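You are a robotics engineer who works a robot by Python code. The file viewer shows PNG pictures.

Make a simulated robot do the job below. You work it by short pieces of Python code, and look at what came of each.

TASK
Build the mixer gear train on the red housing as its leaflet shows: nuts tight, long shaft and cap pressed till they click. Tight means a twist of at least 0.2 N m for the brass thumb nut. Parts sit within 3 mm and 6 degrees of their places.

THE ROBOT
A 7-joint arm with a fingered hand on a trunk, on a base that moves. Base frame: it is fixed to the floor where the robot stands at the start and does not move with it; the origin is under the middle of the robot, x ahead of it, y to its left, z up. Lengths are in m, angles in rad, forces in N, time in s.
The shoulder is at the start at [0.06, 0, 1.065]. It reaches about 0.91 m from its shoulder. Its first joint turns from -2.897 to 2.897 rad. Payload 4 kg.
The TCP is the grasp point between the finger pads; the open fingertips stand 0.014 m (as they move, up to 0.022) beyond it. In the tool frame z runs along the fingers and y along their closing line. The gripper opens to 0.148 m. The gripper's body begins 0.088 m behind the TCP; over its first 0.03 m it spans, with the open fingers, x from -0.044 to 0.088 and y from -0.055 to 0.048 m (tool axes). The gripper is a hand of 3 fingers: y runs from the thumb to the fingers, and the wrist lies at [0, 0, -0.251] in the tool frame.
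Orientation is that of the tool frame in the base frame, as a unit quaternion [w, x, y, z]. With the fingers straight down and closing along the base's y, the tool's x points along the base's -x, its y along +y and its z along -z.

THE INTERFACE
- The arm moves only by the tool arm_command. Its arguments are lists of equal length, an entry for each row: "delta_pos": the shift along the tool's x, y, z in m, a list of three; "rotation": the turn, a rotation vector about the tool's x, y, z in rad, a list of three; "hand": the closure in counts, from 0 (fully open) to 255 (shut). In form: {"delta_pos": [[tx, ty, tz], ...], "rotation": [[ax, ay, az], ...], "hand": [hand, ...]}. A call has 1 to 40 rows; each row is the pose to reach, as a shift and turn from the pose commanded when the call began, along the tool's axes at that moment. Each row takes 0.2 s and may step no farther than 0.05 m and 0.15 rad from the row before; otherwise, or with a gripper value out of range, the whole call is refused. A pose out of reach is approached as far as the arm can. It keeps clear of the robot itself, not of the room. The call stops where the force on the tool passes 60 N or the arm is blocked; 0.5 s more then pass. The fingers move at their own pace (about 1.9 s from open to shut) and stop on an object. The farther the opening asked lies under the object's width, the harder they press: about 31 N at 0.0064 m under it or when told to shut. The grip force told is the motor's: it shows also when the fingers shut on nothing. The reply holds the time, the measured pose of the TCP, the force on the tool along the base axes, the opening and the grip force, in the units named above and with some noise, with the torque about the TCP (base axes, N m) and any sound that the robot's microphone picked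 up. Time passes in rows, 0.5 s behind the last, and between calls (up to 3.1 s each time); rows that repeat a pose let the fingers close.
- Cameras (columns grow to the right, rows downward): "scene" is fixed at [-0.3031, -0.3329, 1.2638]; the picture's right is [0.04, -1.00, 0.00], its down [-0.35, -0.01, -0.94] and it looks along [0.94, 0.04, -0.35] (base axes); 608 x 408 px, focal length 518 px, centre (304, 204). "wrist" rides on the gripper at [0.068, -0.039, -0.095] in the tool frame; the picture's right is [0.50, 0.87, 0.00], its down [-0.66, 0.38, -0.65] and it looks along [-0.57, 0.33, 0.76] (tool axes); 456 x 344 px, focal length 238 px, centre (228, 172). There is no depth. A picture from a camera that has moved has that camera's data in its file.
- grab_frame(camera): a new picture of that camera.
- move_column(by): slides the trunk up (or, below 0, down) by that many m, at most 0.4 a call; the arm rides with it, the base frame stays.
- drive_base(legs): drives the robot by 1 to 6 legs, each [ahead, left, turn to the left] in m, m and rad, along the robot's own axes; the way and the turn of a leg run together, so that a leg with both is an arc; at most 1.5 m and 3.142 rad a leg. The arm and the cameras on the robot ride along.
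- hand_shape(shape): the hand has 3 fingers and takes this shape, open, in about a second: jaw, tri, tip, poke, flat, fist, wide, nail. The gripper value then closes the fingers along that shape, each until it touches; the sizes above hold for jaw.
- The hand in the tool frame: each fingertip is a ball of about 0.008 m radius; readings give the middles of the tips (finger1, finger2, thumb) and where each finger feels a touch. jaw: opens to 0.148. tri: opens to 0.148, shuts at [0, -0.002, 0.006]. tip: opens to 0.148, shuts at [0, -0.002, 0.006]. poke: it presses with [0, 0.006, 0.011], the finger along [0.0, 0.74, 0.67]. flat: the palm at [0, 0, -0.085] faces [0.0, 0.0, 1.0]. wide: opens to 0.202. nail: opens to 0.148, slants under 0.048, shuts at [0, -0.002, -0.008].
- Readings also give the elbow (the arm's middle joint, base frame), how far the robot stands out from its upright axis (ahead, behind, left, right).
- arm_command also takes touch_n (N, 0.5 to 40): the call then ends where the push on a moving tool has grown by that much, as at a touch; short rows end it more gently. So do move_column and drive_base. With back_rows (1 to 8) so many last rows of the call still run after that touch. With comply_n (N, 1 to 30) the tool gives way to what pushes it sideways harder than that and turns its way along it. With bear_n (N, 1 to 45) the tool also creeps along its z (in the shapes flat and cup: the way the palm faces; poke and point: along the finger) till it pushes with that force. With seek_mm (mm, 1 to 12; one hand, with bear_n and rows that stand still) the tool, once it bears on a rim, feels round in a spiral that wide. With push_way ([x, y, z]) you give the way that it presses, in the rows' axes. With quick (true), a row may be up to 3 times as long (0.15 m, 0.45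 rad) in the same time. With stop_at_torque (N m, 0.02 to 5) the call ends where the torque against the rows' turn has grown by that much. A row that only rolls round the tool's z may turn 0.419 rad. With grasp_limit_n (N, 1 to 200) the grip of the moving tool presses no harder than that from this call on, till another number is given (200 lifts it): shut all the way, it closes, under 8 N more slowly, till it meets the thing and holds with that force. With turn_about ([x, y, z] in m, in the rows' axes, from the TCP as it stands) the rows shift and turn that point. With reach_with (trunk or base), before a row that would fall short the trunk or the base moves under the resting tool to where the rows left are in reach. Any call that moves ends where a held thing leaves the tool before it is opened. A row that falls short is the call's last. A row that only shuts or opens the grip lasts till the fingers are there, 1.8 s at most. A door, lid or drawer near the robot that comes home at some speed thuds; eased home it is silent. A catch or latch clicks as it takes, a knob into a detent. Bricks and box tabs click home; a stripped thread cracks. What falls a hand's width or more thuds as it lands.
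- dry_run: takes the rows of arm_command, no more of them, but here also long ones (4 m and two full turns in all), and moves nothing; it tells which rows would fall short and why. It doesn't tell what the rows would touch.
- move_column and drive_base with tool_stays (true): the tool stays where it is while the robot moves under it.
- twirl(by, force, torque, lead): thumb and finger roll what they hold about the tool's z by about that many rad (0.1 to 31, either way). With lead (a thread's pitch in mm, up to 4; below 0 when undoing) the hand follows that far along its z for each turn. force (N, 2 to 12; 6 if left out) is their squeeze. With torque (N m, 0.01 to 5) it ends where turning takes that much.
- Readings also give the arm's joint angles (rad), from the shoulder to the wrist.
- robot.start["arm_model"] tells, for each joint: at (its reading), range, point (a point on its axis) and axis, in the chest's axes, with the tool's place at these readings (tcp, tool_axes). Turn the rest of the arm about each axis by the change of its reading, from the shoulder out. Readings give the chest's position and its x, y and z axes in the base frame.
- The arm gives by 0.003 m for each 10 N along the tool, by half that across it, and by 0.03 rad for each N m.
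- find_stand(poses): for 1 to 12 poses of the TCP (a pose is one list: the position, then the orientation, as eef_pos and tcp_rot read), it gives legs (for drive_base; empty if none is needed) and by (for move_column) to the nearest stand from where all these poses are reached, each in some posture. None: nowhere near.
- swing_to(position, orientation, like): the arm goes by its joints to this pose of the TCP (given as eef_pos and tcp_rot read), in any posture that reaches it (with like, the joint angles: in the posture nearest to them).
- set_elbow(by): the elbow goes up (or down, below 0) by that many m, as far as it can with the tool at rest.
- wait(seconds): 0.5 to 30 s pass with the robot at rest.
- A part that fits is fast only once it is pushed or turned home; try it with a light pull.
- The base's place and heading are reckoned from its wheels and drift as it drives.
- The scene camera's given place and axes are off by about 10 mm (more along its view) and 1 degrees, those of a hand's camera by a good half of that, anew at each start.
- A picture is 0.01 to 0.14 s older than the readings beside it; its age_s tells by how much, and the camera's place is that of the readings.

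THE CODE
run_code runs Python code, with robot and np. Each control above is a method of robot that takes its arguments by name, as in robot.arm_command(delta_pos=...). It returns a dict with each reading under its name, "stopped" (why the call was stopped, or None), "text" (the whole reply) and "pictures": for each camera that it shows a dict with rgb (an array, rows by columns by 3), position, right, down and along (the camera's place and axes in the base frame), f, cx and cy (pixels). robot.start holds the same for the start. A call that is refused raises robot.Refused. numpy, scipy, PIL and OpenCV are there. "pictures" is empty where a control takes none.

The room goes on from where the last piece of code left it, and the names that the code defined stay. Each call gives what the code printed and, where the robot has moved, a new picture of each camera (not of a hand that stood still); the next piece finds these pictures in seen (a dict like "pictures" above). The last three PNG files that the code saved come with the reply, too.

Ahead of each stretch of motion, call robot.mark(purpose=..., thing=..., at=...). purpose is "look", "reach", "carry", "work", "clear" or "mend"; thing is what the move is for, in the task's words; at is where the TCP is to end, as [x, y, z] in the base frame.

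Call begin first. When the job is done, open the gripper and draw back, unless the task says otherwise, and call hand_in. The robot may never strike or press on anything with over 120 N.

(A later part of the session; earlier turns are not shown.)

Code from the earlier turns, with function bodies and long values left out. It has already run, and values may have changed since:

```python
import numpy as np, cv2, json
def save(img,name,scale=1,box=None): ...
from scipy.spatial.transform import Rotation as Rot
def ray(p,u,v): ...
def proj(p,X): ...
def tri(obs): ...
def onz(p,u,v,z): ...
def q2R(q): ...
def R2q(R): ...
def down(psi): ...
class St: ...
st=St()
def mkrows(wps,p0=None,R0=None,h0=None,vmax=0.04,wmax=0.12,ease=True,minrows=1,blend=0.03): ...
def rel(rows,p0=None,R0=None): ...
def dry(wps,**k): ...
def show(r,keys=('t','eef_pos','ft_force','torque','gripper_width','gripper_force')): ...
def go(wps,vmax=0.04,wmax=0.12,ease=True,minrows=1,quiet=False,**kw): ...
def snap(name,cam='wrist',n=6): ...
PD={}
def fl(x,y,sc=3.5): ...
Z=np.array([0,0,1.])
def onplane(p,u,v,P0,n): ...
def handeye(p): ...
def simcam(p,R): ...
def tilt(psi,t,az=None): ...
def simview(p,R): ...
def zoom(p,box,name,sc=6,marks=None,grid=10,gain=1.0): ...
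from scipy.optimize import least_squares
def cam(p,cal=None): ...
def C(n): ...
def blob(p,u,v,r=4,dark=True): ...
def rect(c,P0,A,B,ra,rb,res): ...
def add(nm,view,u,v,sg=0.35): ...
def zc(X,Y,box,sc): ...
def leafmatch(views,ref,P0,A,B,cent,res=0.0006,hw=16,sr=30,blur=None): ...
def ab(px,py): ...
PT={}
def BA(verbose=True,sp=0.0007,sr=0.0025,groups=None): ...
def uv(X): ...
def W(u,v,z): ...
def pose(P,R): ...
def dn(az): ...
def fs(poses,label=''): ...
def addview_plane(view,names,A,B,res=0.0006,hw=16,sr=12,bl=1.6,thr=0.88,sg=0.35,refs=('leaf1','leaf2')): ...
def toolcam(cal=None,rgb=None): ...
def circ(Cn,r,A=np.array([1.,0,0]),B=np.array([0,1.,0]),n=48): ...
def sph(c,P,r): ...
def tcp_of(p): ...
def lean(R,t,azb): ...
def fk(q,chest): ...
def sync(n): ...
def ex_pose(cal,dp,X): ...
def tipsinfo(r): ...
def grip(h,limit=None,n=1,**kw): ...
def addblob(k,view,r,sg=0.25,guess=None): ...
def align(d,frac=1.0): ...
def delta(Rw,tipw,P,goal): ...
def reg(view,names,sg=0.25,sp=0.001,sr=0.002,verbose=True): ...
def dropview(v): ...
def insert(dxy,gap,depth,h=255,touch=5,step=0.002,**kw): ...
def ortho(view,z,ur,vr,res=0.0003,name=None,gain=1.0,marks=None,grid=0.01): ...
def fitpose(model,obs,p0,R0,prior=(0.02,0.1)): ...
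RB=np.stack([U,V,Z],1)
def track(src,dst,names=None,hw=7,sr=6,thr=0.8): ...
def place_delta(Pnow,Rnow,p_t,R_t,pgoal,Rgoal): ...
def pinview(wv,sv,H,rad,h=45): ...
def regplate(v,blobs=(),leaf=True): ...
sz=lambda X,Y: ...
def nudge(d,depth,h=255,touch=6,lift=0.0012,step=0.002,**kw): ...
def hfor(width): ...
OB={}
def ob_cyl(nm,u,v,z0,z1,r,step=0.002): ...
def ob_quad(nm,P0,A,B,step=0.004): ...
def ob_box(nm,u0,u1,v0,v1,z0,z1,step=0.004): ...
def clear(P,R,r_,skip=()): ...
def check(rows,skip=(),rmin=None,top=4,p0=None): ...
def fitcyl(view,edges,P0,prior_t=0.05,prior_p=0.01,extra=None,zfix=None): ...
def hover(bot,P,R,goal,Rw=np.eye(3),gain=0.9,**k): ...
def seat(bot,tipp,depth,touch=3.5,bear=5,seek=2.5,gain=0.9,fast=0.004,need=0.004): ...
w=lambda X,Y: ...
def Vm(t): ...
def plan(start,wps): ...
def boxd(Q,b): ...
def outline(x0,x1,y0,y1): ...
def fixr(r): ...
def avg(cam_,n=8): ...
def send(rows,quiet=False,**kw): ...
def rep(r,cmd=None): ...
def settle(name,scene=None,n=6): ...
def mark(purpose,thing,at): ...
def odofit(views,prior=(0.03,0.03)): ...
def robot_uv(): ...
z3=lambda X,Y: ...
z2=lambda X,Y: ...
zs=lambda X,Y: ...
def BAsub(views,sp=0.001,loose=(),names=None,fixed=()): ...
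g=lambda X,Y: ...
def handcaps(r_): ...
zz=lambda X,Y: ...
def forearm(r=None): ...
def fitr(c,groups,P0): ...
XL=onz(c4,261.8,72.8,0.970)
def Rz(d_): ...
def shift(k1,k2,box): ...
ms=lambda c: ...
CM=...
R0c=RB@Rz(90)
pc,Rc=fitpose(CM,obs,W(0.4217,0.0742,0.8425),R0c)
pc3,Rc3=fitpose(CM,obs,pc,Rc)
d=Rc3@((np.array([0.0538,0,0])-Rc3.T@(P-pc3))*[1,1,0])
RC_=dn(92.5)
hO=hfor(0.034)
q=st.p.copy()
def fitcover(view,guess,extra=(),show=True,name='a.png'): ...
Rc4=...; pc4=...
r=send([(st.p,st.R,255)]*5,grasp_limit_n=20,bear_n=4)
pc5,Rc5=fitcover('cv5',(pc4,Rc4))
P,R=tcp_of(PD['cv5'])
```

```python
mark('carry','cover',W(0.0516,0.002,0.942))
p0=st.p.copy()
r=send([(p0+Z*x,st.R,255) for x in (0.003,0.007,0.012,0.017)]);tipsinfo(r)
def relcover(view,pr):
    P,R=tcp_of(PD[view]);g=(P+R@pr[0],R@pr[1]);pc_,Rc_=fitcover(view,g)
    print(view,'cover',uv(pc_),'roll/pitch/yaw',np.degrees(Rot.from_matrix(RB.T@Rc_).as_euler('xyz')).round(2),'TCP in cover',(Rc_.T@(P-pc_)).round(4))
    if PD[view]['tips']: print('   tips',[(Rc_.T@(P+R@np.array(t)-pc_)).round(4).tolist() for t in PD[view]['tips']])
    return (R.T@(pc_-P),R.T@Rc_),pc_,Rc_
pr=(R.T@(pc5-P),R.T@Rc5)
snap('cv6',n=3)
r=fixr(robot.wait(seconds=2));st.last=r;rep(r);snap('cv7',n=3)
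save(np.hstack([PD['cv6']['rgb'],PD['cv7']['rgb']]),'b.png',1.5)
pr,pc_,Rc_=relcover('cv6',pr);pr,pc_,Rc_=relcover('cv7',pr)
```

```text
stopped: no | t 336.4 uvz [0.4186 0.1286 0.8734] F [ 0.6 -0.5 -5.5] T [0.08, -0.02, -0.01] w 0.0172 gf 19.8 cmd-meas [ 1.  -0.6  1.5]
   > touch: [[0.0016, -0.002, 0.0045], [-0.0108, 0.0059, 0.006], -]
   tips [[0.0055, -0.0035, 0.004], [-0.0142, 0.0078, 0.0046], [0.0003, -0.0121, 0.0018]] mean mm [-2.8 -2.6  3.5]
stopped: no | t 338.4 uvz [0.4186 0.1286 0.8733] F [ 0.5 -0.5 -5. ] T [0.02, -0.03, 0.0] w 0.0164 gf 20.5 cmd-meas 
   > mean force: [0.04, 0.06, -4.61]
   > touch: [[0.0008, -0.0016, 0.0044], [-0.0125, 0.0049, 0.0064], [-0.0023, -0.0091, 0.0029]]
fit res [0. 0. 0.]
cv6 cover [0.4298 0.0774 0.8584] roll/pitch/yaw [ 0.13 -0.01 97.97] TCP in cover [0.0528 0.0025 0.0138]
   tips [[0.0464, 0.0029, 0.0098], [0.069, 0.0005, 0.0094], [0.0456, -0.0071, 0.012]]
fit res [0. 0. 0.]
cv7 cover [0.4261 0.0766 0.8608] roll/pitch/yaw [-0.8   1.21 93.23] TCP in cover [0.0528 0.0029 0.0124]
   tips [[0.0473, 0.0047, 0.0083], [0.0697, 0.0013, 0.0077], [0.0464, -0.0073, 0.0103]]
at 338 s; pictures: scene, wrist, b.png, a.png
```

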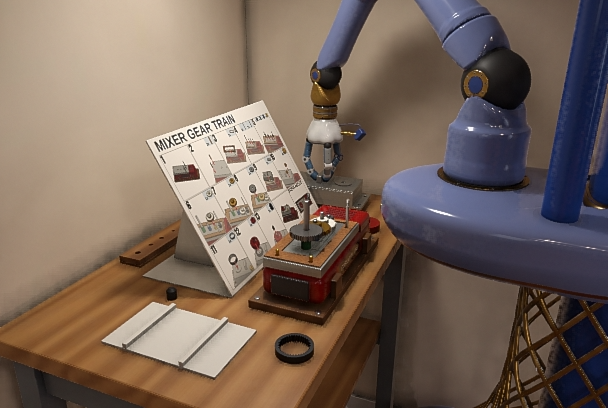

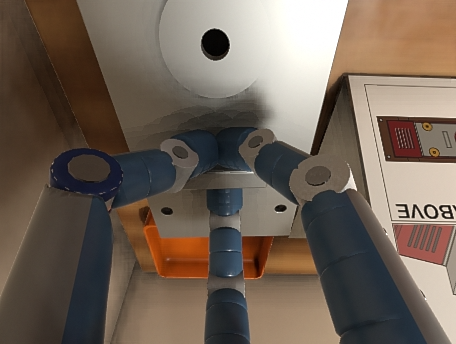

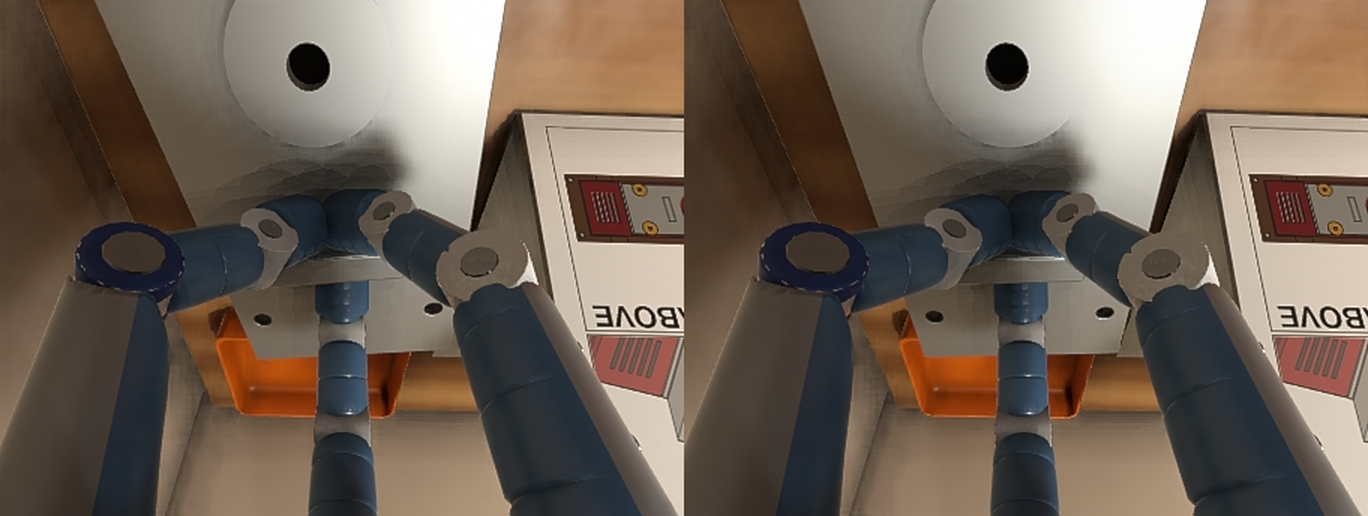

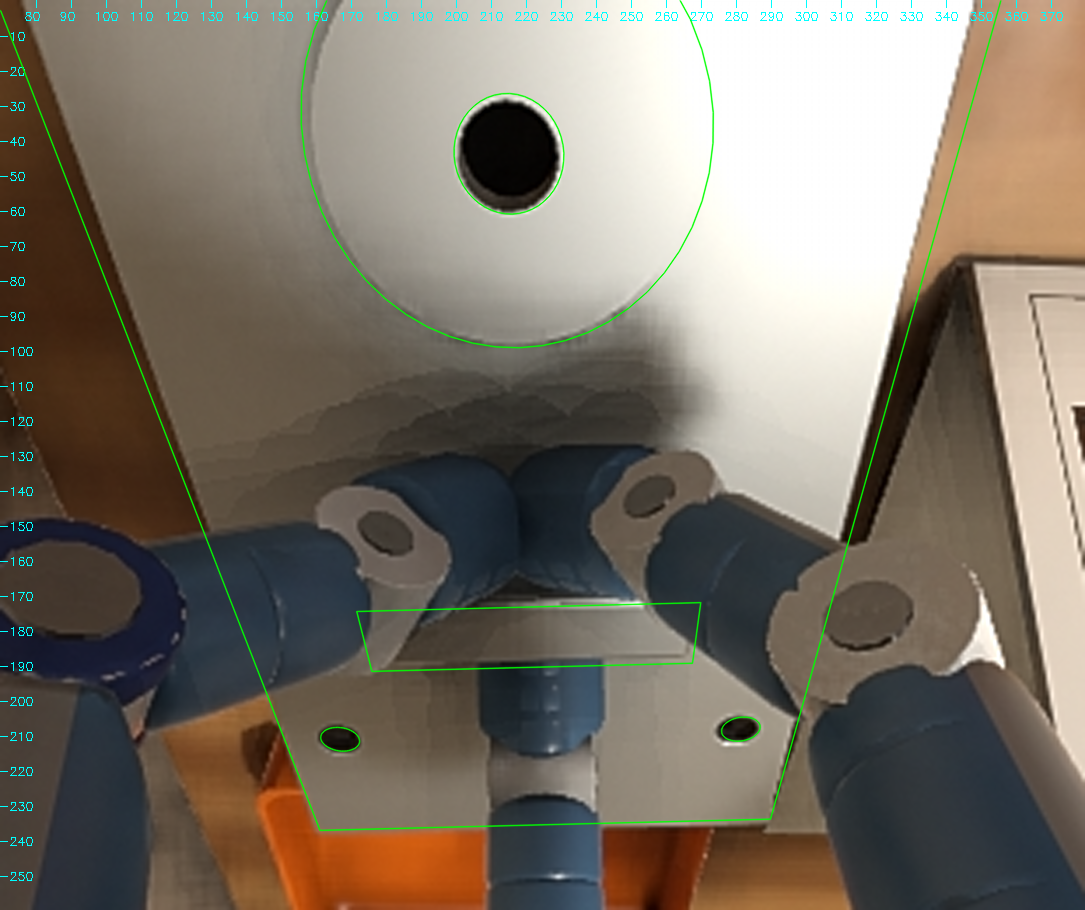

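```python
from scipy.ndimage import map_coordinates,gaussian_filter
def edgepts(view,pc_,Rc_,sr=7):
    c=C(view);im=gaussian_filter(PD[view]['rgb'].astype(float),(0.7,0.7,0));out=[]
    segs=[((-0.012,0.05,0),(0.035,0.05,0),9),((-0.012,-0.05,0),(0.035,-0.05,0),9),((0.112,-0.05,0),(0.13,-0.05,0),3),((0.1348,-0.045,0),(0.1348,-0.02,0),4),((0.1348,0.02,0),(0.1348,0.045,0),4)]
    for si,(a,b,n) in enumerate(segs):
        a=np.array(a);b=np.array(b)
        for f in np.linspace(0,1,n):
            X=a+(b-a)*f;q=proj(c,pc_+Rc_@X);t=proj(c,pc_+Rc_@(X+(b-a)*0.01))-q;t/=np.linalg.norm(t);nn=np.array([t[1],-t[0]])
            if not(8<q[0]<447 and 3<q[1]<336): continue
            ss=np.arange(-sr,sr+0.01,0.25);pp=q+ss[:,None]*nn
            vals=np.stack([map_coordinates(im[...,k],[pp[:,1],pp[:,0]],order=1,mode='nearest') for k in range(3)],1);g=np.linalg.norm(np.gradient(vals,axis=0),axis=1)
            i=g.argmax()
            if i<3 or i>len(ss)-4 or g[i]<1.0: continue
            w=g[i-3:i+4]**2;s_=(w*ss[i-3:i+4]).sum()/w.sum();out.append((X,q+s_*nn,nn,si))
    return out
def fitcover(view,guess,show=True,name='a.png',holes=('L','SF','SR'),verbose=True):
    c=C(view);p=PD[view];pg,Rg=guess
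    for it,sr in enumerate((8,3)):
        obs=[]
        for k,rr in (('L',18),('SF',7),('SR',7)):
            if k not in holes: continue
            q=proj(c,pg+Rg@CM[k]);obs.append((k,np.array(blob(p,q[0],q[1],rr))))
        def f(x,E):
            R_=Rot.from_rotvec(x[3:]).as_matrix()@Rg;P_=pg+x[:3]
            return np.r_[np.concatenate([np.zeros(0)]+[(proj(c,P_+R_@CM[k])-b)/0.5 for k,b in obs]),[(proj(c,P_+R_@X)-q)@nn/0.5 for X,q,nn,_ in E],x[:3]/0.02,x[3:]/0.1]
        if it==0 and len(obs)==3:
            x=least_squares(f,np.zeros(6),x_scale=0.001,args=([],)).x;pg,Rg=pg+x[:3],Rot.from_rotvec(x[3:]).as_matrix()@Rg
        E=edgepts(view,pg,Rg,sr)
        so=least_squares(f,np.zeros(6),x_scale=0.001,args=(E,),loss='soft_l1');x=so.x;pg,Rg=pg+x[:3],Rot.from_rotvec(x[3:]).as_matrix()@Rg
    if verbose: print('   edges',len(E),'rms',round(float(np.sqrt(np.mean(so.fun[:-6]**2)))*0.5,2))
    pc_,Rc_=pg,Rg
    if show:
        L=[circ(pc_+Rc_@CM['L'],0.0058,Rc_[:,0],Rc_[:,1]),circ(pc_+Rc_@CM['L'],0.0215,Rc_[:,0],Rc_[:,1]),circ(pc_+Rc_@CM['SF'],0.0037,Rc_[:,0],Rc_[:,1]),circ(pc_+Rc_@CM['SR'],0.0037,Rc_[:,0],Rc_[:,1]),
           np.array([pc_+Rc_@np.array(x) for x in [(-0.02,0.05,0),(0.1348,0.05,0),(0.1348,-0.05,0),(-0.02,-0.05,0)]]),
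           np.array([pc_+Rc_@np.array(x) for x in [(0.0518,0.0233,0.0185),(0.0638,0.0233,0.0185),(0.0638,-0.0233,0.0185),(0.0518,-0.0233,0.0185),(0.0518,0.0233,0.0185)]])]
        zoom(c,(70,0,380,260),name,3.5,[proj(c,x) for x in L],gain=1.1)
    return pc_,Rc_
_,p2,R2=relcover('cv2',(tcp_of(PD['cv2'])[1].T@(pc-tcp_of(PD['cv2'])[0]),tcp_of(PD['cv2'])[1].T@Rc))
for v in ('cv5','cv6','cv7'): pr,pc_,Rc_=relcover(v,pr)
for i in range(4):
    st.last=fixr(robot.wait(seconds=0.5));snap('cv8',n=2);pr,pc_,Rc_=relcover('cv8',pr)
```

```text
edges 27 rms 0.19
cv2 cover [0.4228 0.0753 0.8412] roll/pitch/yaw [-0.02 -0.47 90.35] TCP in cover [ 0.0561 -0.0002  0.0167]
   tips [[0.0414, 0.0248, 0.0112], [0.0849, -0.0016, 0.0105], [0.041, -0.0257, 0.0108]]
   edges 28 rms 0.18
cv5 cover [0.4261 0.0773 0.8431] roll/pitch/yaw [ 0.04 -0.33 93.47] TCP in cover [0.0526 0.003  0.0148]
   tips [[0.0461, 0.0029, 0.0107], [0.0695, 0.0007, 0.0102], [0.0466, -0.0083, 0.0127]]
   edges 28 rms 0.25
cv6 cover [0.4303 0.0782 0.8553] roll/pitch/yaw [ 0.18 -1.34 98.21] TCP in cover [0.0525 0.0029 0.0157]
   tips [[0.0459, 0.0033, 0.0118], [0.0685, 0.0008, 0.0109], [0.0451, -0.0067, 0.0141]]
   edges 28 rms 0.16
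cv7 cover [0.4265 0.0782 0.8549] roll/pitch/yaw [-0.71 -1.41 93.28] TCP in cover [0.0519 0.0033 0.016 ]
   tips [[0.0462, 0.0051, 0.0121], [0.0685, 0.0017, 0.0105], [0.0454, -0.0069, 0.0142]]
   edges 6 rms 1.85
cv8 cover [0.4282 0.0643 0.9063] roll/pitch/yaw [-4.6  19.71 93.59] TCP in cover [ 0.0732  0.0048 -0.0098]
   tips [[0.0674, 0.0037, -0.0164], [0.0894, 0.0056, -0.0093], [0.0675, -0.0059, -0.0147]]
   edges 6 rms 1.52
cv8 cover [0.4296 0.0623 0.9148] roll/pitch/yaw [-6.02 23.96 94.94] TCP in cover [ 0.0792  0.005  -0.0112]
   tips [[0.0739, 0.0043, -0.0183], [0.0954, 0.0053, -0.0095], [0.0736, -0.0054, -0.0169]]
   edges 6 rms 1.24
cv8 cover [0.4299 0.0634 0.9101] roll/pitch/yaw [-6.45 22.64 94.87] TCP in cover [ 0.0761  0.0052 -0.009 ]
   tips [[0.0707, 0.0046, -0.016], [0.0927, 0.0048, -0.0081], [0.0704, -0.0051, -0.0146]]
   edges 9 rms 1.16
cv8 cover [0.4286 0.063  0.9103] roll/pitch/yaw [-8.68 23.14 93.66] TCP in cover [ 0.0763  0.0056 -0.0082]
   tips [[0.0715, 0.0057, -0.0151], [0.0935, 0.005, -0.0076], [0.0709, -0.0046, -0.0142]]
at 340 s; pictures: scene, wrist, a.png
```

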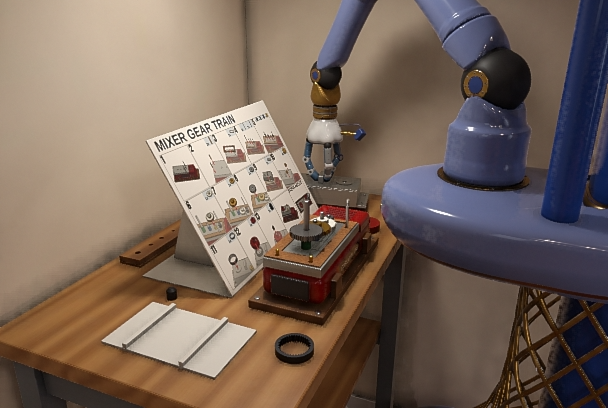

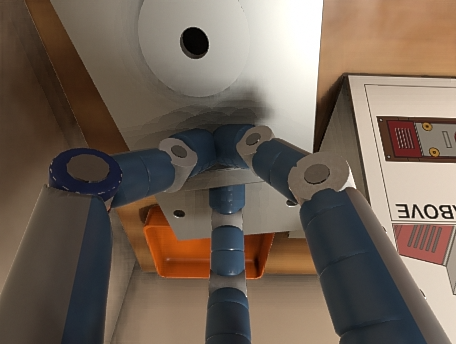

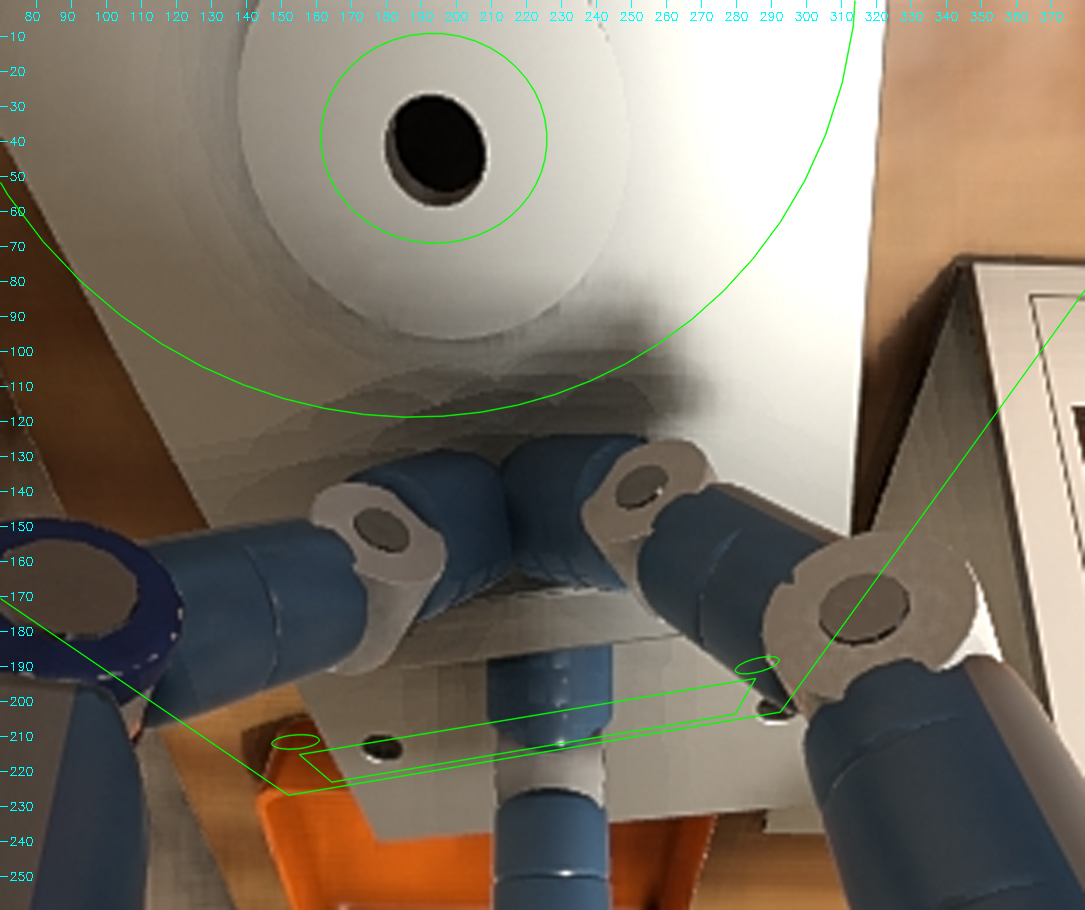

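```python
def holeL(p):
    g=p['rgb'].mean(2)[5:90,140:310];m=(gaussian_filter(g.astype(float),2)<35)
    ys,xs=np.nonzero(m);return blob(p,xs.mean()+140,ys.mean()+5,18) if len(xs) else None
for i in range(8):
    r=fixr(robot.wait(seconds=0.5));st.last=r
    fr=[robot.grab_frame(camera='wrist') for _ in range(2)]
    print(r['t'],[np.round(holeL(f['pictures']['wrist']),1).tolist() for f in fr],[f.get('t') for f in fr],r['gripper_force'],r['gripper_width'],r['fingertips'])
```

```text
340.9 [[196.0, 42.4], [196.0, 42.4]] [None, None] 20.2 0.0159 [[0.0056, -0.0045, 0.0043], [-0.0142, 0.007, 0.0057], [0.0, -0.0129, 0.0019]]
341.4 [[202.6, 42.0], [202.6, 42.0]] [None, None] 19.9 0.0158 [[0.0056, -0.0045, 0.0043], [-0.0153, 0.0069, 0.0059], [0.0, -0.0129, 0.0019]]
341.9 [[204.2, 42.1], [204.2, 42.1]] [None, None] 19.8 0.0159 [[0.0057, -0.0039, 0.0035], [-0.0153, 0.0069, 0.0059], [0.0, -0.0129, 0.0019]]
342.4 [[205.4, 42.2], [205.4, 42.2]] [None, None] 19.8 0.0159 [[0.0057, -0.0039, 0.0035], [-0.0153, 0.0069, 0.0059], [0.0, -0.0129, 0.0019]]
342.9 [[205.4, 42.2], [205.4, 42.2]] [None, None] 19.7 0.0159 [[0.0057, -0.0039, 0.0035], [-0.0153, 0.0069, 0.0059], [0.0, -0.0129, 0.0019]]
343.5 [[205.8, 42.3], [205.8, 42.3]] [None, None] 20.2 0.0159 [[0.0057, -0.0039, 0.0035], [-0.0153, 0.0069, 0.0059], [0.0, -0.0129, 0.0019]]
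344.0 [[209.3, 42.4], [209.3, 42.4]] [None, None] 20.5 0.0159 [[0.0057, -0.0039, 0.0035], [-0.0148, 0.0056, 0.0058], [0.0, -0.0129, 0.0019]]
344.5 [[210.1, 42.4], [210.1, 42.4]] [None, None] 19.8 0.0159 [[0.0057, -0.0039, 0.0035], [-0.0148, 0.0056, 0.0058], [0.0, -0.0129, 0.0019]]
at 344 s; pictures: scene, wrist
```

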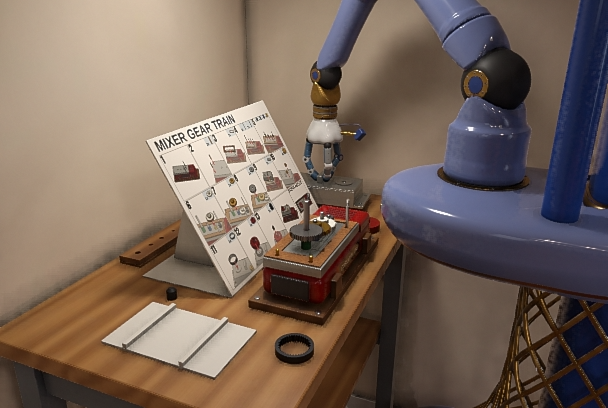

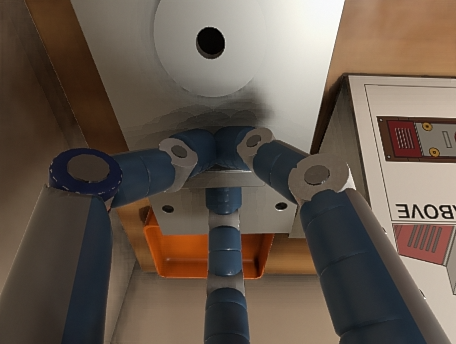

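```python
def relcover(view,pr,show=True,holes=('L','SF','SR')):
    P,R=tcp_of(PD[view]);c=C(view);pg,Rg=P+R@pr[0],R@pr[1]
    if 'L' in holes:
        hL=holeL(PD[view]);piv=pg+Rg@np.array([0.058,0,0.01])
        best=min(np.arange(-14,14.1,0.25),key=lambda a:abs(proj(c,piv+Rot.from_rotvec(Rg[:,2]*np.radians(a)).as_matrix()@(pg+Rg@CM['L']-piv))[0]-hL[0]))
        Ra=Rot.from_rotvec(Rg[:,2]*np.radians(best)).as_matrix();pg,Rg=piv+Ra@(pg-piv),Ra@Rg
    pc_,Rc_=fitcover(view,(pg,Rg),show=show,holes=holes)
    print(view,'cover',uv(pc_),'roll/pitch/yaw',np.degrees(Rot.from_matrix(RB.T@Rc_).as_euler('xyz')).round(2),'TCP in cover',(Rc_.T@(P-pc_)).round(4))
    if PD[view]['tips']: print('   tips',[(Rc_.T@(P+R@np.array(t)-pc_)).round(4).tolist() for t in PD[view]['tips']])
    return (R.T@(pc_-P),R.T@Rc_),pc_,Rc_
P,R=tcp_of(PD['cv5']);pr=(R.T@(pc5-P),R.T@Rc5)
pr,pc_,Rc_=relcover('cv7',pr)
snap('cv9',n=4);pr,pc_,Rc_=relcover('cv9',pr)
print(st.last['text'])
```

```text
edges 28 rms 0.17
cv7 cover [0.4265 0.0782 0.8549] roll/pitch/yaw [-0.64 -1.38 93.28] TCP in cover [0.0519 0.0034 0.016 ]
   tips [[0.0462, 0.0051, 0.0121], [0.0685, 0.0018, 0.0105], [0.0454, -0.0068, 0.0142]]
   edges 28 rms 0.2
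cv9 cover [0.4284 0.0773 0.8555] roll/pitch/yaw [ 0.24 -0.34 94.51] TCP in cover [0.0525 0.0043 0.0162]
   tips [[0.0456, 0.004, 0.0127], [0.0681, 0.0011, 0.0105], [0.0457, -0.0067, 0.0144]]
t: 344.5
eef_pos: [0.9385, -0.3276, 0.8733]
tcp_rot: [0.003, -0.357, 0.934, 0.002]
ft_force: [-0.1, -0.5, -5.6]
mean force: [0.13, -0.38, -4.64]
torque: [0.06, 0.01, 0.03]
gripper_width: 0.0159
gripper_force: 19.8
shape: tip
fingertips: [[0.0057, -0.0039, 0.0035], [-0.0148, 0.0056, 0.0058], [0.0, -0.0129, 0.0019]]
touch: [[0.0025, -0.0022, 0.004], [-0.0117, 0.0039, 0.0065], -]
joint angles: [0.578, 0.714, 0.066, 1.904, -0.087, 0.52, -1.515]
elbow: [0.7965, -0.4616, 1.3836]
trunk travel left (down, up): [-0.589, 0.001]
robot x, y, heading: [0.5832, -0.671, 1.234]
stands out: [0.502, 0.347, 0.327, 0.3]
chest position: [0.584, -0.6729, 1.1536]
chest axes: [[0.3286, 0.9445, -0.0003], [-0.9445, 0.3286, 0.0001], [0.0002, 0.0002, 1.0]]
at 344 s; pictures: a.png
```

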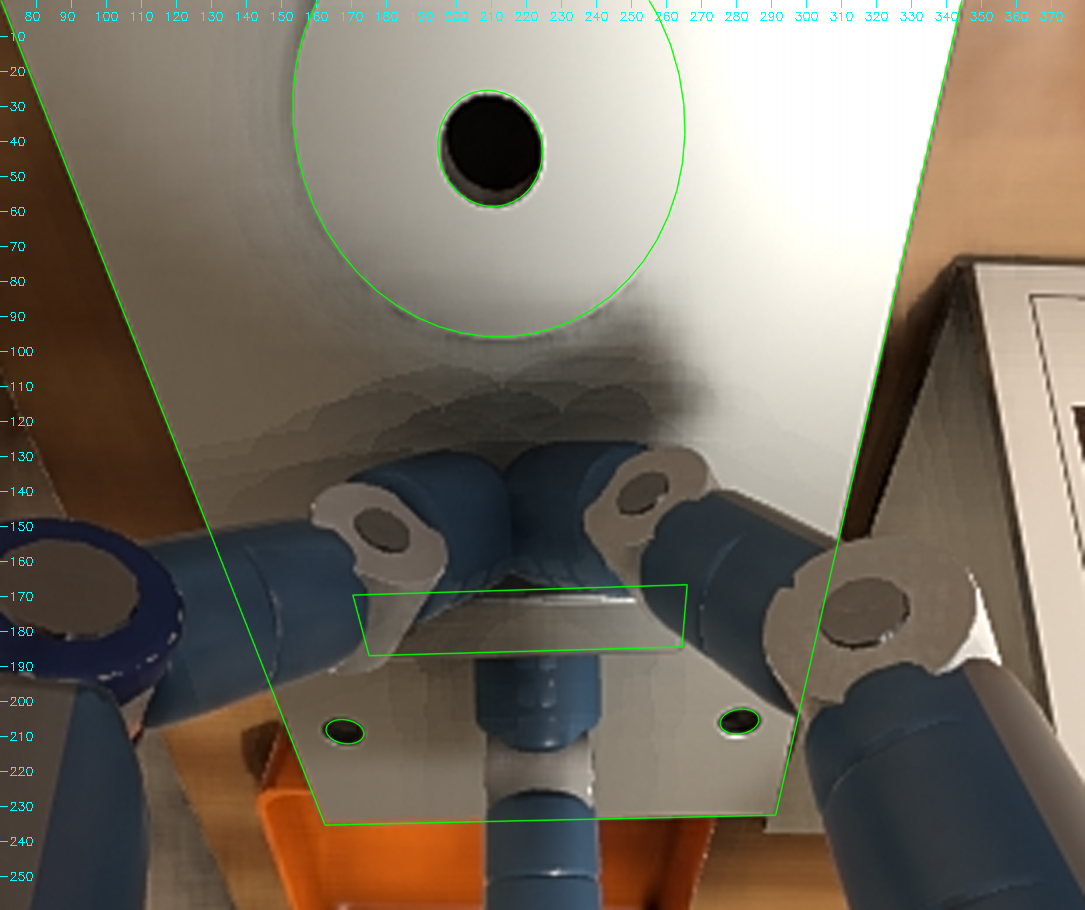

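```python
def covclear(rows,pr,skip=()):
    best={}
    for i,(P_,R_,h) in enumerate(rows):
        pc_,Rc_=P_+R_@pr[0],R_@pr[1]
        for nm,X_ in OB.items():
            if nm in skip: continue
            Y=(X_-pc_)@Rc_;d=np.linalg.norm(np.maximum(np.maximum(np.array([-0.062,-0.05,-0.0425])-Y,Y-np.array([0.135,0.05,0.004])),0),axis=1).min()
            if d<best.get(nm,(9,))[0]: best[nm]=(d,i)
    print('  cover clear mm',[(k,round(v[0]*1e3,1),v[1]) for k,v in sorted(best.items(),key=lambda x:x[1][0])[:5]])
sync('cv9');p0=st.p.copy()
RCV=dn(-2.0)
# TCP that puts the shaft hole over the long shaft
TC=XL-RCV@(pr[0]);print(uv(TC))
def atz(z): return np.r_[TC[:2],z]
rows=mkrows([(p0+Z*0.04,st.R),(W(0.415,0.11,0.965),dn(80)),(W(0.35,0.07,1.015),dn(55)),(W(0.24,0.04,1.04),dn(22)),(W(0.13,0.015,1.043),dn(3)),(atz(1.043),RCV)],vmax=0.026,wmax=0.085)
check(rows);covclear(rows,pr)
rows2=mkrows([(atz(1.008),RCV)],p0=rows[-1][0],R0=RCV,vmax=0.015)
rows=rows[:-1]+[(atz(1.041),RCV,255)]+rows2
tx=robot.dry_run(**rel(rows))['text'];print(len(rows),tx)
```

```text
[0.0511 0.0039 0.9861]
  clear mm: [('leaflet', np.float64(58.1), 'f1mid', 0), ('leafback', np.float64(60.5), 'f1mid', 0), ('endwall', np.float64(82.9), 'thprox', 1), ('chest', np.float64(147.8), 'thprox', 11)]
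  cover clear mm [('shL', np.float64(14.3), 24), ('leaflet', np.float64(23.0), 7), ('bin', np.float64(24.2), 0), ('leafback', np.float64(24.9), 7), ('chest', np.float64(33.4), 13)]
29 every row is in reach
fingertips at the last pose, as now bent (base frame): [[0.544, -0.313, 1.004], [0.564, -0.323, 1.002], [0.539, -0.323, 1.006]]
at 344 s; pictures: scene, wrist
```

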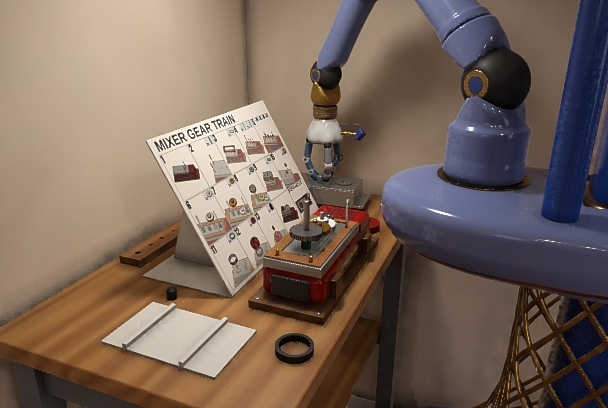

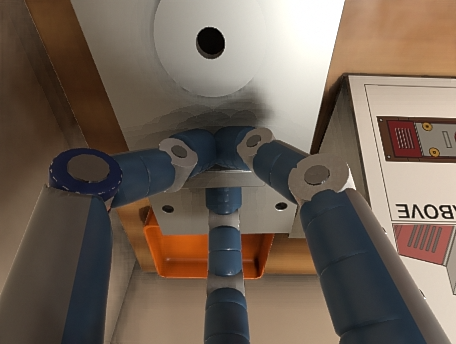

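```python
rows=rows[:-len(rows2)]+mkrows([(atz(1.012),RCV)],p0=atz(1.041),R0=RCV,vmax=0.015)
r=send(rows);tipsinfo(r)
settle('cv10','t15',n=3)
try: regplate('cv10')
except Exception as e: print(e)
pr,pc_,Rc_=relcover('cv10',pr)
s=cam(PD['t15']);zoom(s,(255,130,385,270),'b.png',7,gain=1.4)
```

```text
stopped: no | t 350.5 uvz [0.0493 0.0038 1.0111] F [-0.5  0.5 -4.2] T [-0.02, -0.05, -0.04] w 0.0158 gf 19.6 cmd-meas [1.8 0.1 0.9]
   > touch: [[0.0007, -0.003, 0.0035], [-0.0113, 0.0042, 0.006], -]
   tips [[0.0059, -0.0031, 0.0041], [-0.0148, 0.0056, 0.0058], [0.0, -0.0129, 0.0019]] mean mm [-3.  -3.5  3.9]
leaf pts 9
reg cv10 [-0.45  1.24  0.14] [ 0.05 -0.01  0.03] res [0.01 0.13 0.09 0.06 0.11 0.09 0.05 0.07 0.06]
   edges 28 rms 0.33
cv10 cover [-0.0004  0.0004  0.9929] roll/pitch/yaw [ 1.38 -1.08  0.24] TCP in cover [0.0517 0.0043 0.0171]
   tips [[0.045, 0.0047, 0.013], [0.0671, 0.001, 0.0111], [0.0448, -0.0067, 0.0155]]
at 351 s; pictures: scene, wrist, a.png, b.png
```

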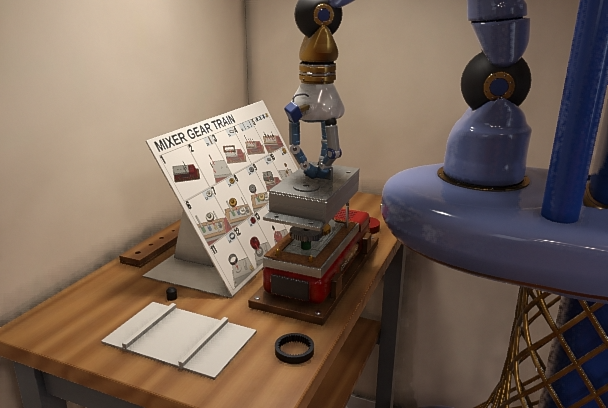

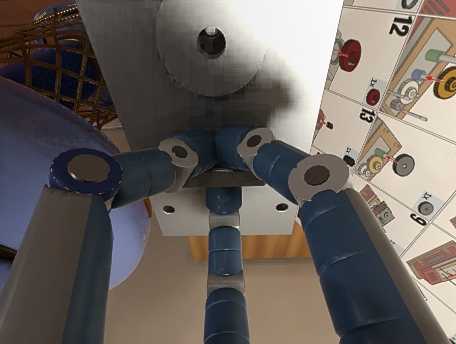

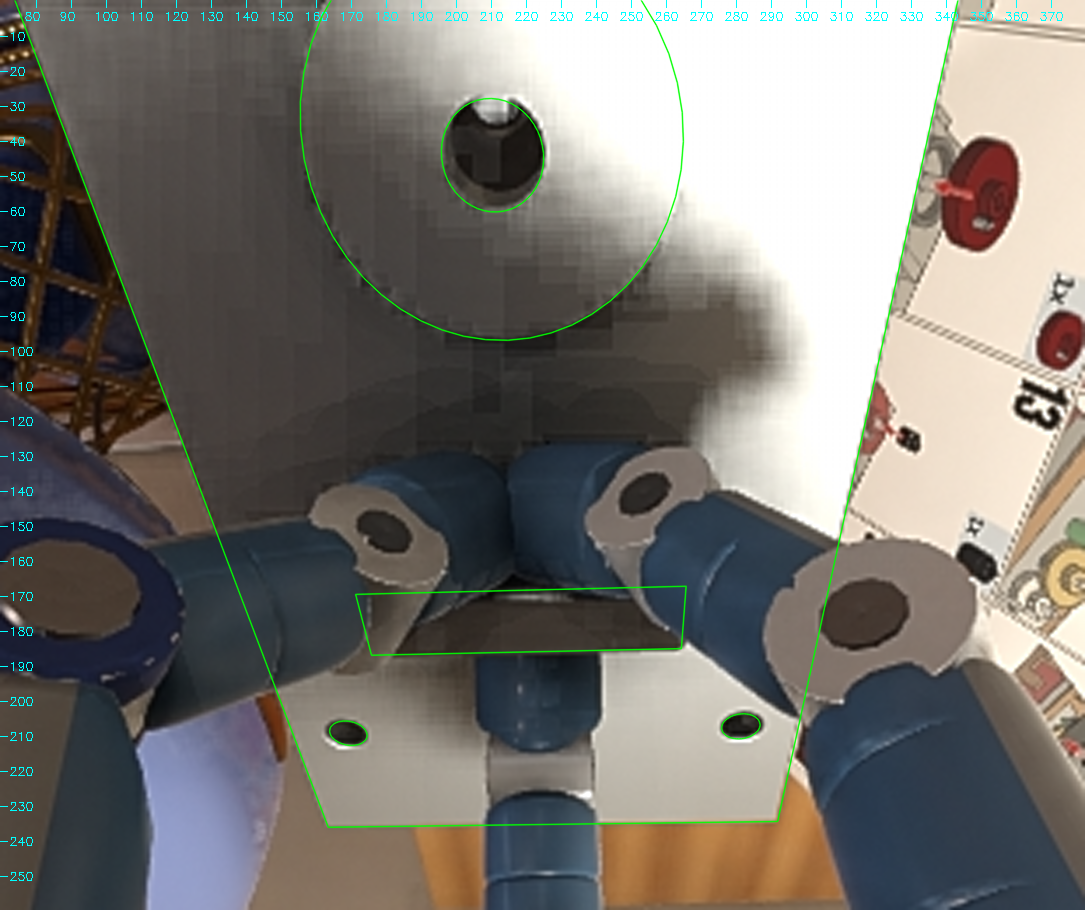

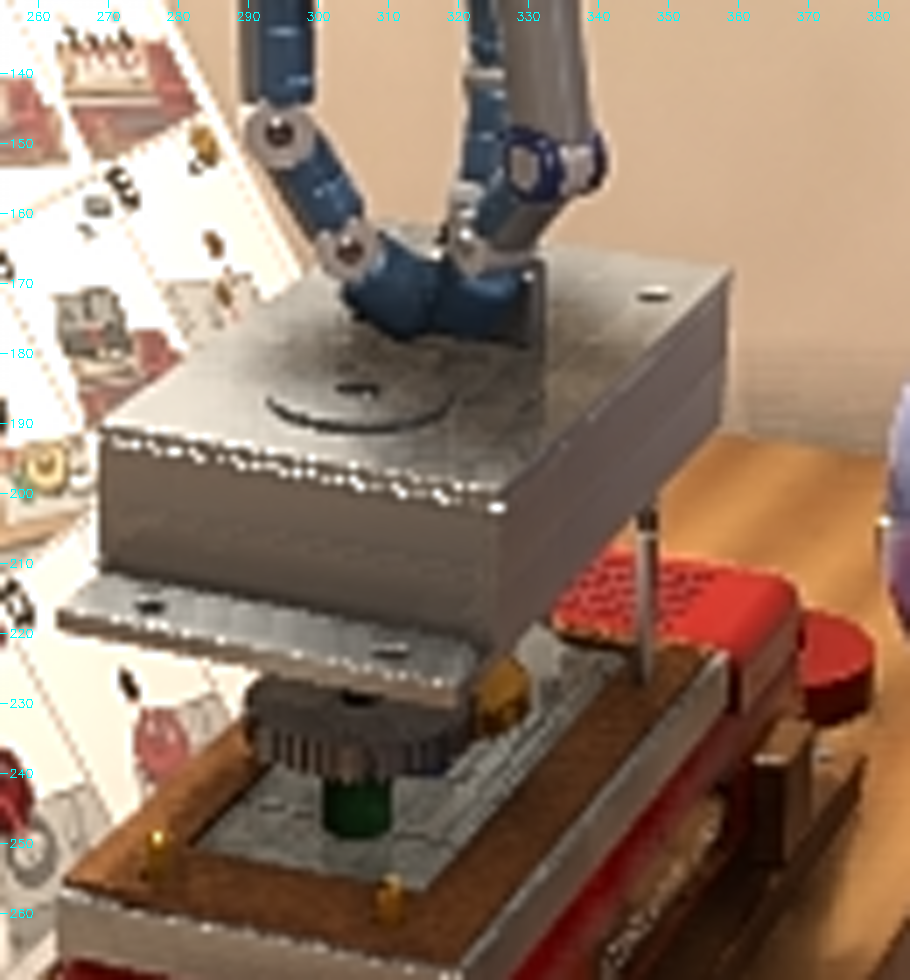

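```python
XLc=W(-0.0014,-0.0003,0.971)
def cover_to(view,ztop,gain=0.9):
    P,R=tcp_of(PD[view]);pc_,Rc_=P+R@pr[0],R@pr[1]
    Rw=Rot.from_rotvec(Rot.from_matrix(RB@Rc_.T).as_rotvec()*gain).as_matrix()
    goal=pc_+(np.r_[XLc[:2],ztop]-pc_)*[gain,gain,1]
    return delta(Rw,pc_,P,goal)
p1,R1=cover_to('cv10',0.978);print(uv(p1)-uv(st.p))
r=send([(np.r_[p1[:2],p1[2]+z],R1,255) for z in (0.012,0.008,0.004,0.001,0.0)],touch_n=4.5);tipsinfo(r)
settle('cv11','t16',n=3);regplate('cv11')
pr,pc_,Rc_=relcover('cv11',pr,holes=('SF','SR'))
c=C('cv11');zoom(c,(180,10,250,80),'b.png',11,[proj(c,circ(XLc,0.004)),proj(c,circ(pc_+Rc_@CM['L'],0.0058)),proj(c,circ(pc_-Z*0.004,0.0055))],gain=1.6)
```

```text
[-0.0006 -0.0004 -0.0159]
stopped: no | t 352.3 uvz [0.0504 0.0032 0.995 ] F [ 0.6  0.  -5.3] T [-0.04, -0.06, 0.02] w 0.0158 gf 19.6 cmd-meas [0.2 0.2 1.1]
   > touch: [[0.0008, -0.0022, 0.0034], [-0.0124, 0.0046, 0.0061], -]
   tips [[0.0059, -0.0031, 0.0041], [-0.0148, 0.0056, 0.0058], [0.0, -0.0129, 0.0019]] mean mm [-3.  -3.5  3.9]
leaf pts 9
reg cv11 [ 0.34  0.57 -0.22] [ 0.1  -0.01 -0.  ] res [0.04 0.08 0.04 0.05 0.07 0.11 0.07 0.08 0.11]
   edges 28 rms 0.17
cv11 cover [-0.0008  0.0004  0.9779] roll/pitch/yaw [ 0.83 -0.29  0.59] TCP in cover [0.0524 0.0041 0.0171]
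   tips [[0.0457, 0.0046, 0.0131], [0.0682, 0.0007, 0.0105], [0.0453, -0.0067, 0.0156]]
at 353 s; pictures: scene, wrist, a.png, b.png
```

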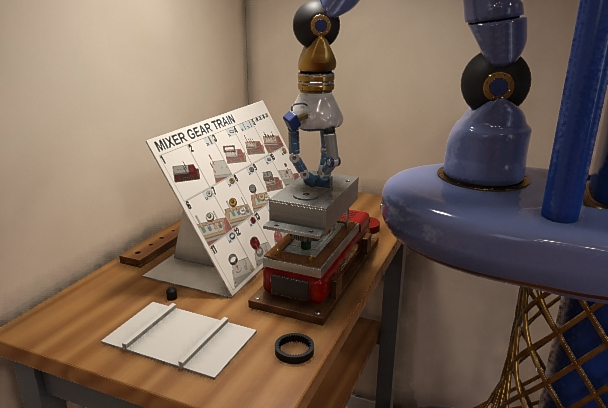

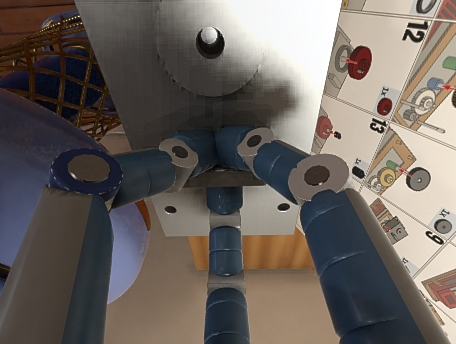

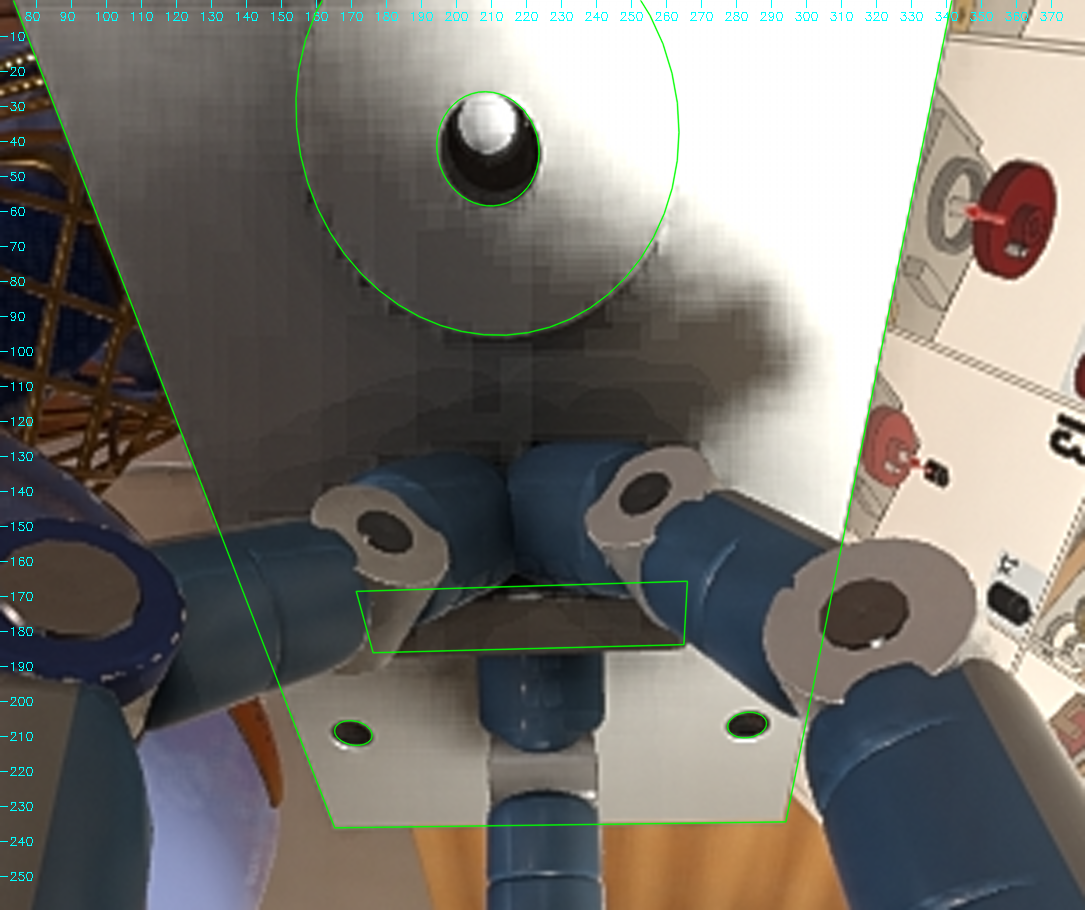

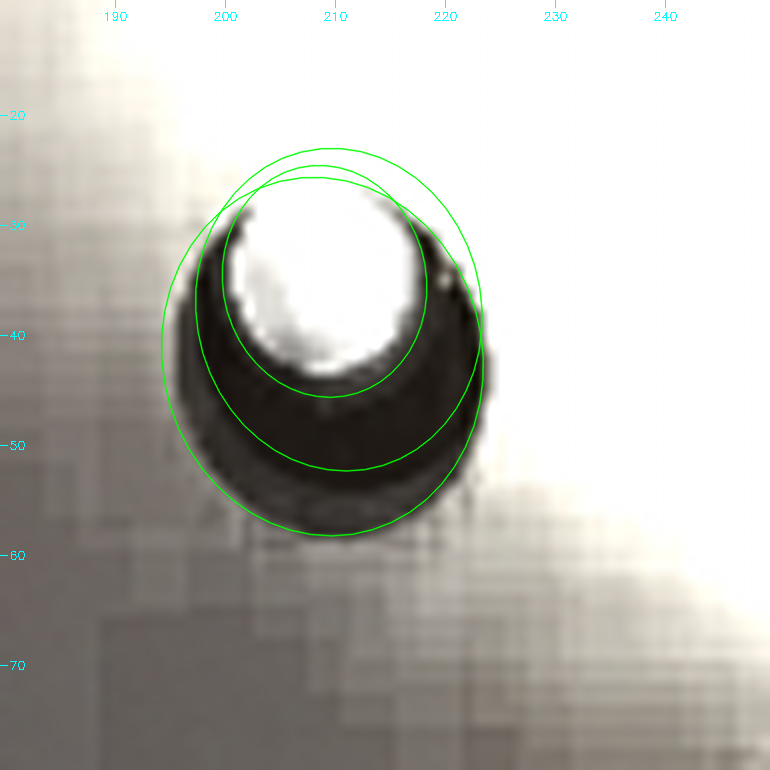

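```python
p1,R1=cover_to('cv11',0.951,gain=0.8);print(uv(p1)-uv(st.p))
r=send([(np.r_[p1[:2],p1[2]+z],R1,255) for z in (0.026,0.024,0.022,0.020,0.017,0.013,0.008,0.003,0.0)],touch_n=4.5);tipsinfo(r)
settle('cv12','t17',n=3);regplate('cv12')
pr,pc_,Rc_=relcover('cv12',pr,holes=('SF','SR'))
print('stud holes',uv(pc_+Rc_@CM['SR']),uv(pc_+Rc_@CM['SF']),uv(PT['studRt']),uv(PT['studFt']))
s=cam(PD['t17']);zoom(s,(255,160,385,275),'b.png',8,gain=1.4)
```

```text
[-0.0003 -0.0008 -0.0271]
stopped: no | t 355.0 uvz [0.0489 0.0033 0.97  ] F [-0.7  1.1 -5.3] T [0.02, -0.08, 0.01] w 0.0152 gf 20.1 cmd-meas [ 1.4 -0.6 -1. ]
   > touch: [[0.0009, -0.0029, 0.0037], [-0.0115, 0.0038, 0.0056], -]
   tips [[0.0059, -0.0031, 0.0041], [-0.0151, 0.006, 0.0063], [0.0, -0.0129, 0.0019]] mean mm [-3.1 -3.3  4.1]
leaf pts 6
reg cv12 [0.17 0.98 0.76] [ 0.03  0.03 -0.06] res [0.12 0.08 0.06 0.03 0.06 0.19]
   edges 28 rms 0.2
cv12 cover [-0.0014 -0.0006  0.9509] roll/pitch/yaw [ 0.25 -0.25  0.14] TCP in cover [0.0523 0.004  0.0171]
   tips [[0.0456, 0.0045, 0.0132], [0.0681, 0.0006, 0.0106], [0.0452, -0.0069, 0.0157]]
stud holes [0.1015 0.0385 0.9515] [ 0.1017 -0.0391  0.9511] [0.1014 0.0396 0.9429] [ 0.1017 -0.039   0.943 ]
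at 356 s; pictures: scene, wrist, a.png, b.png
```

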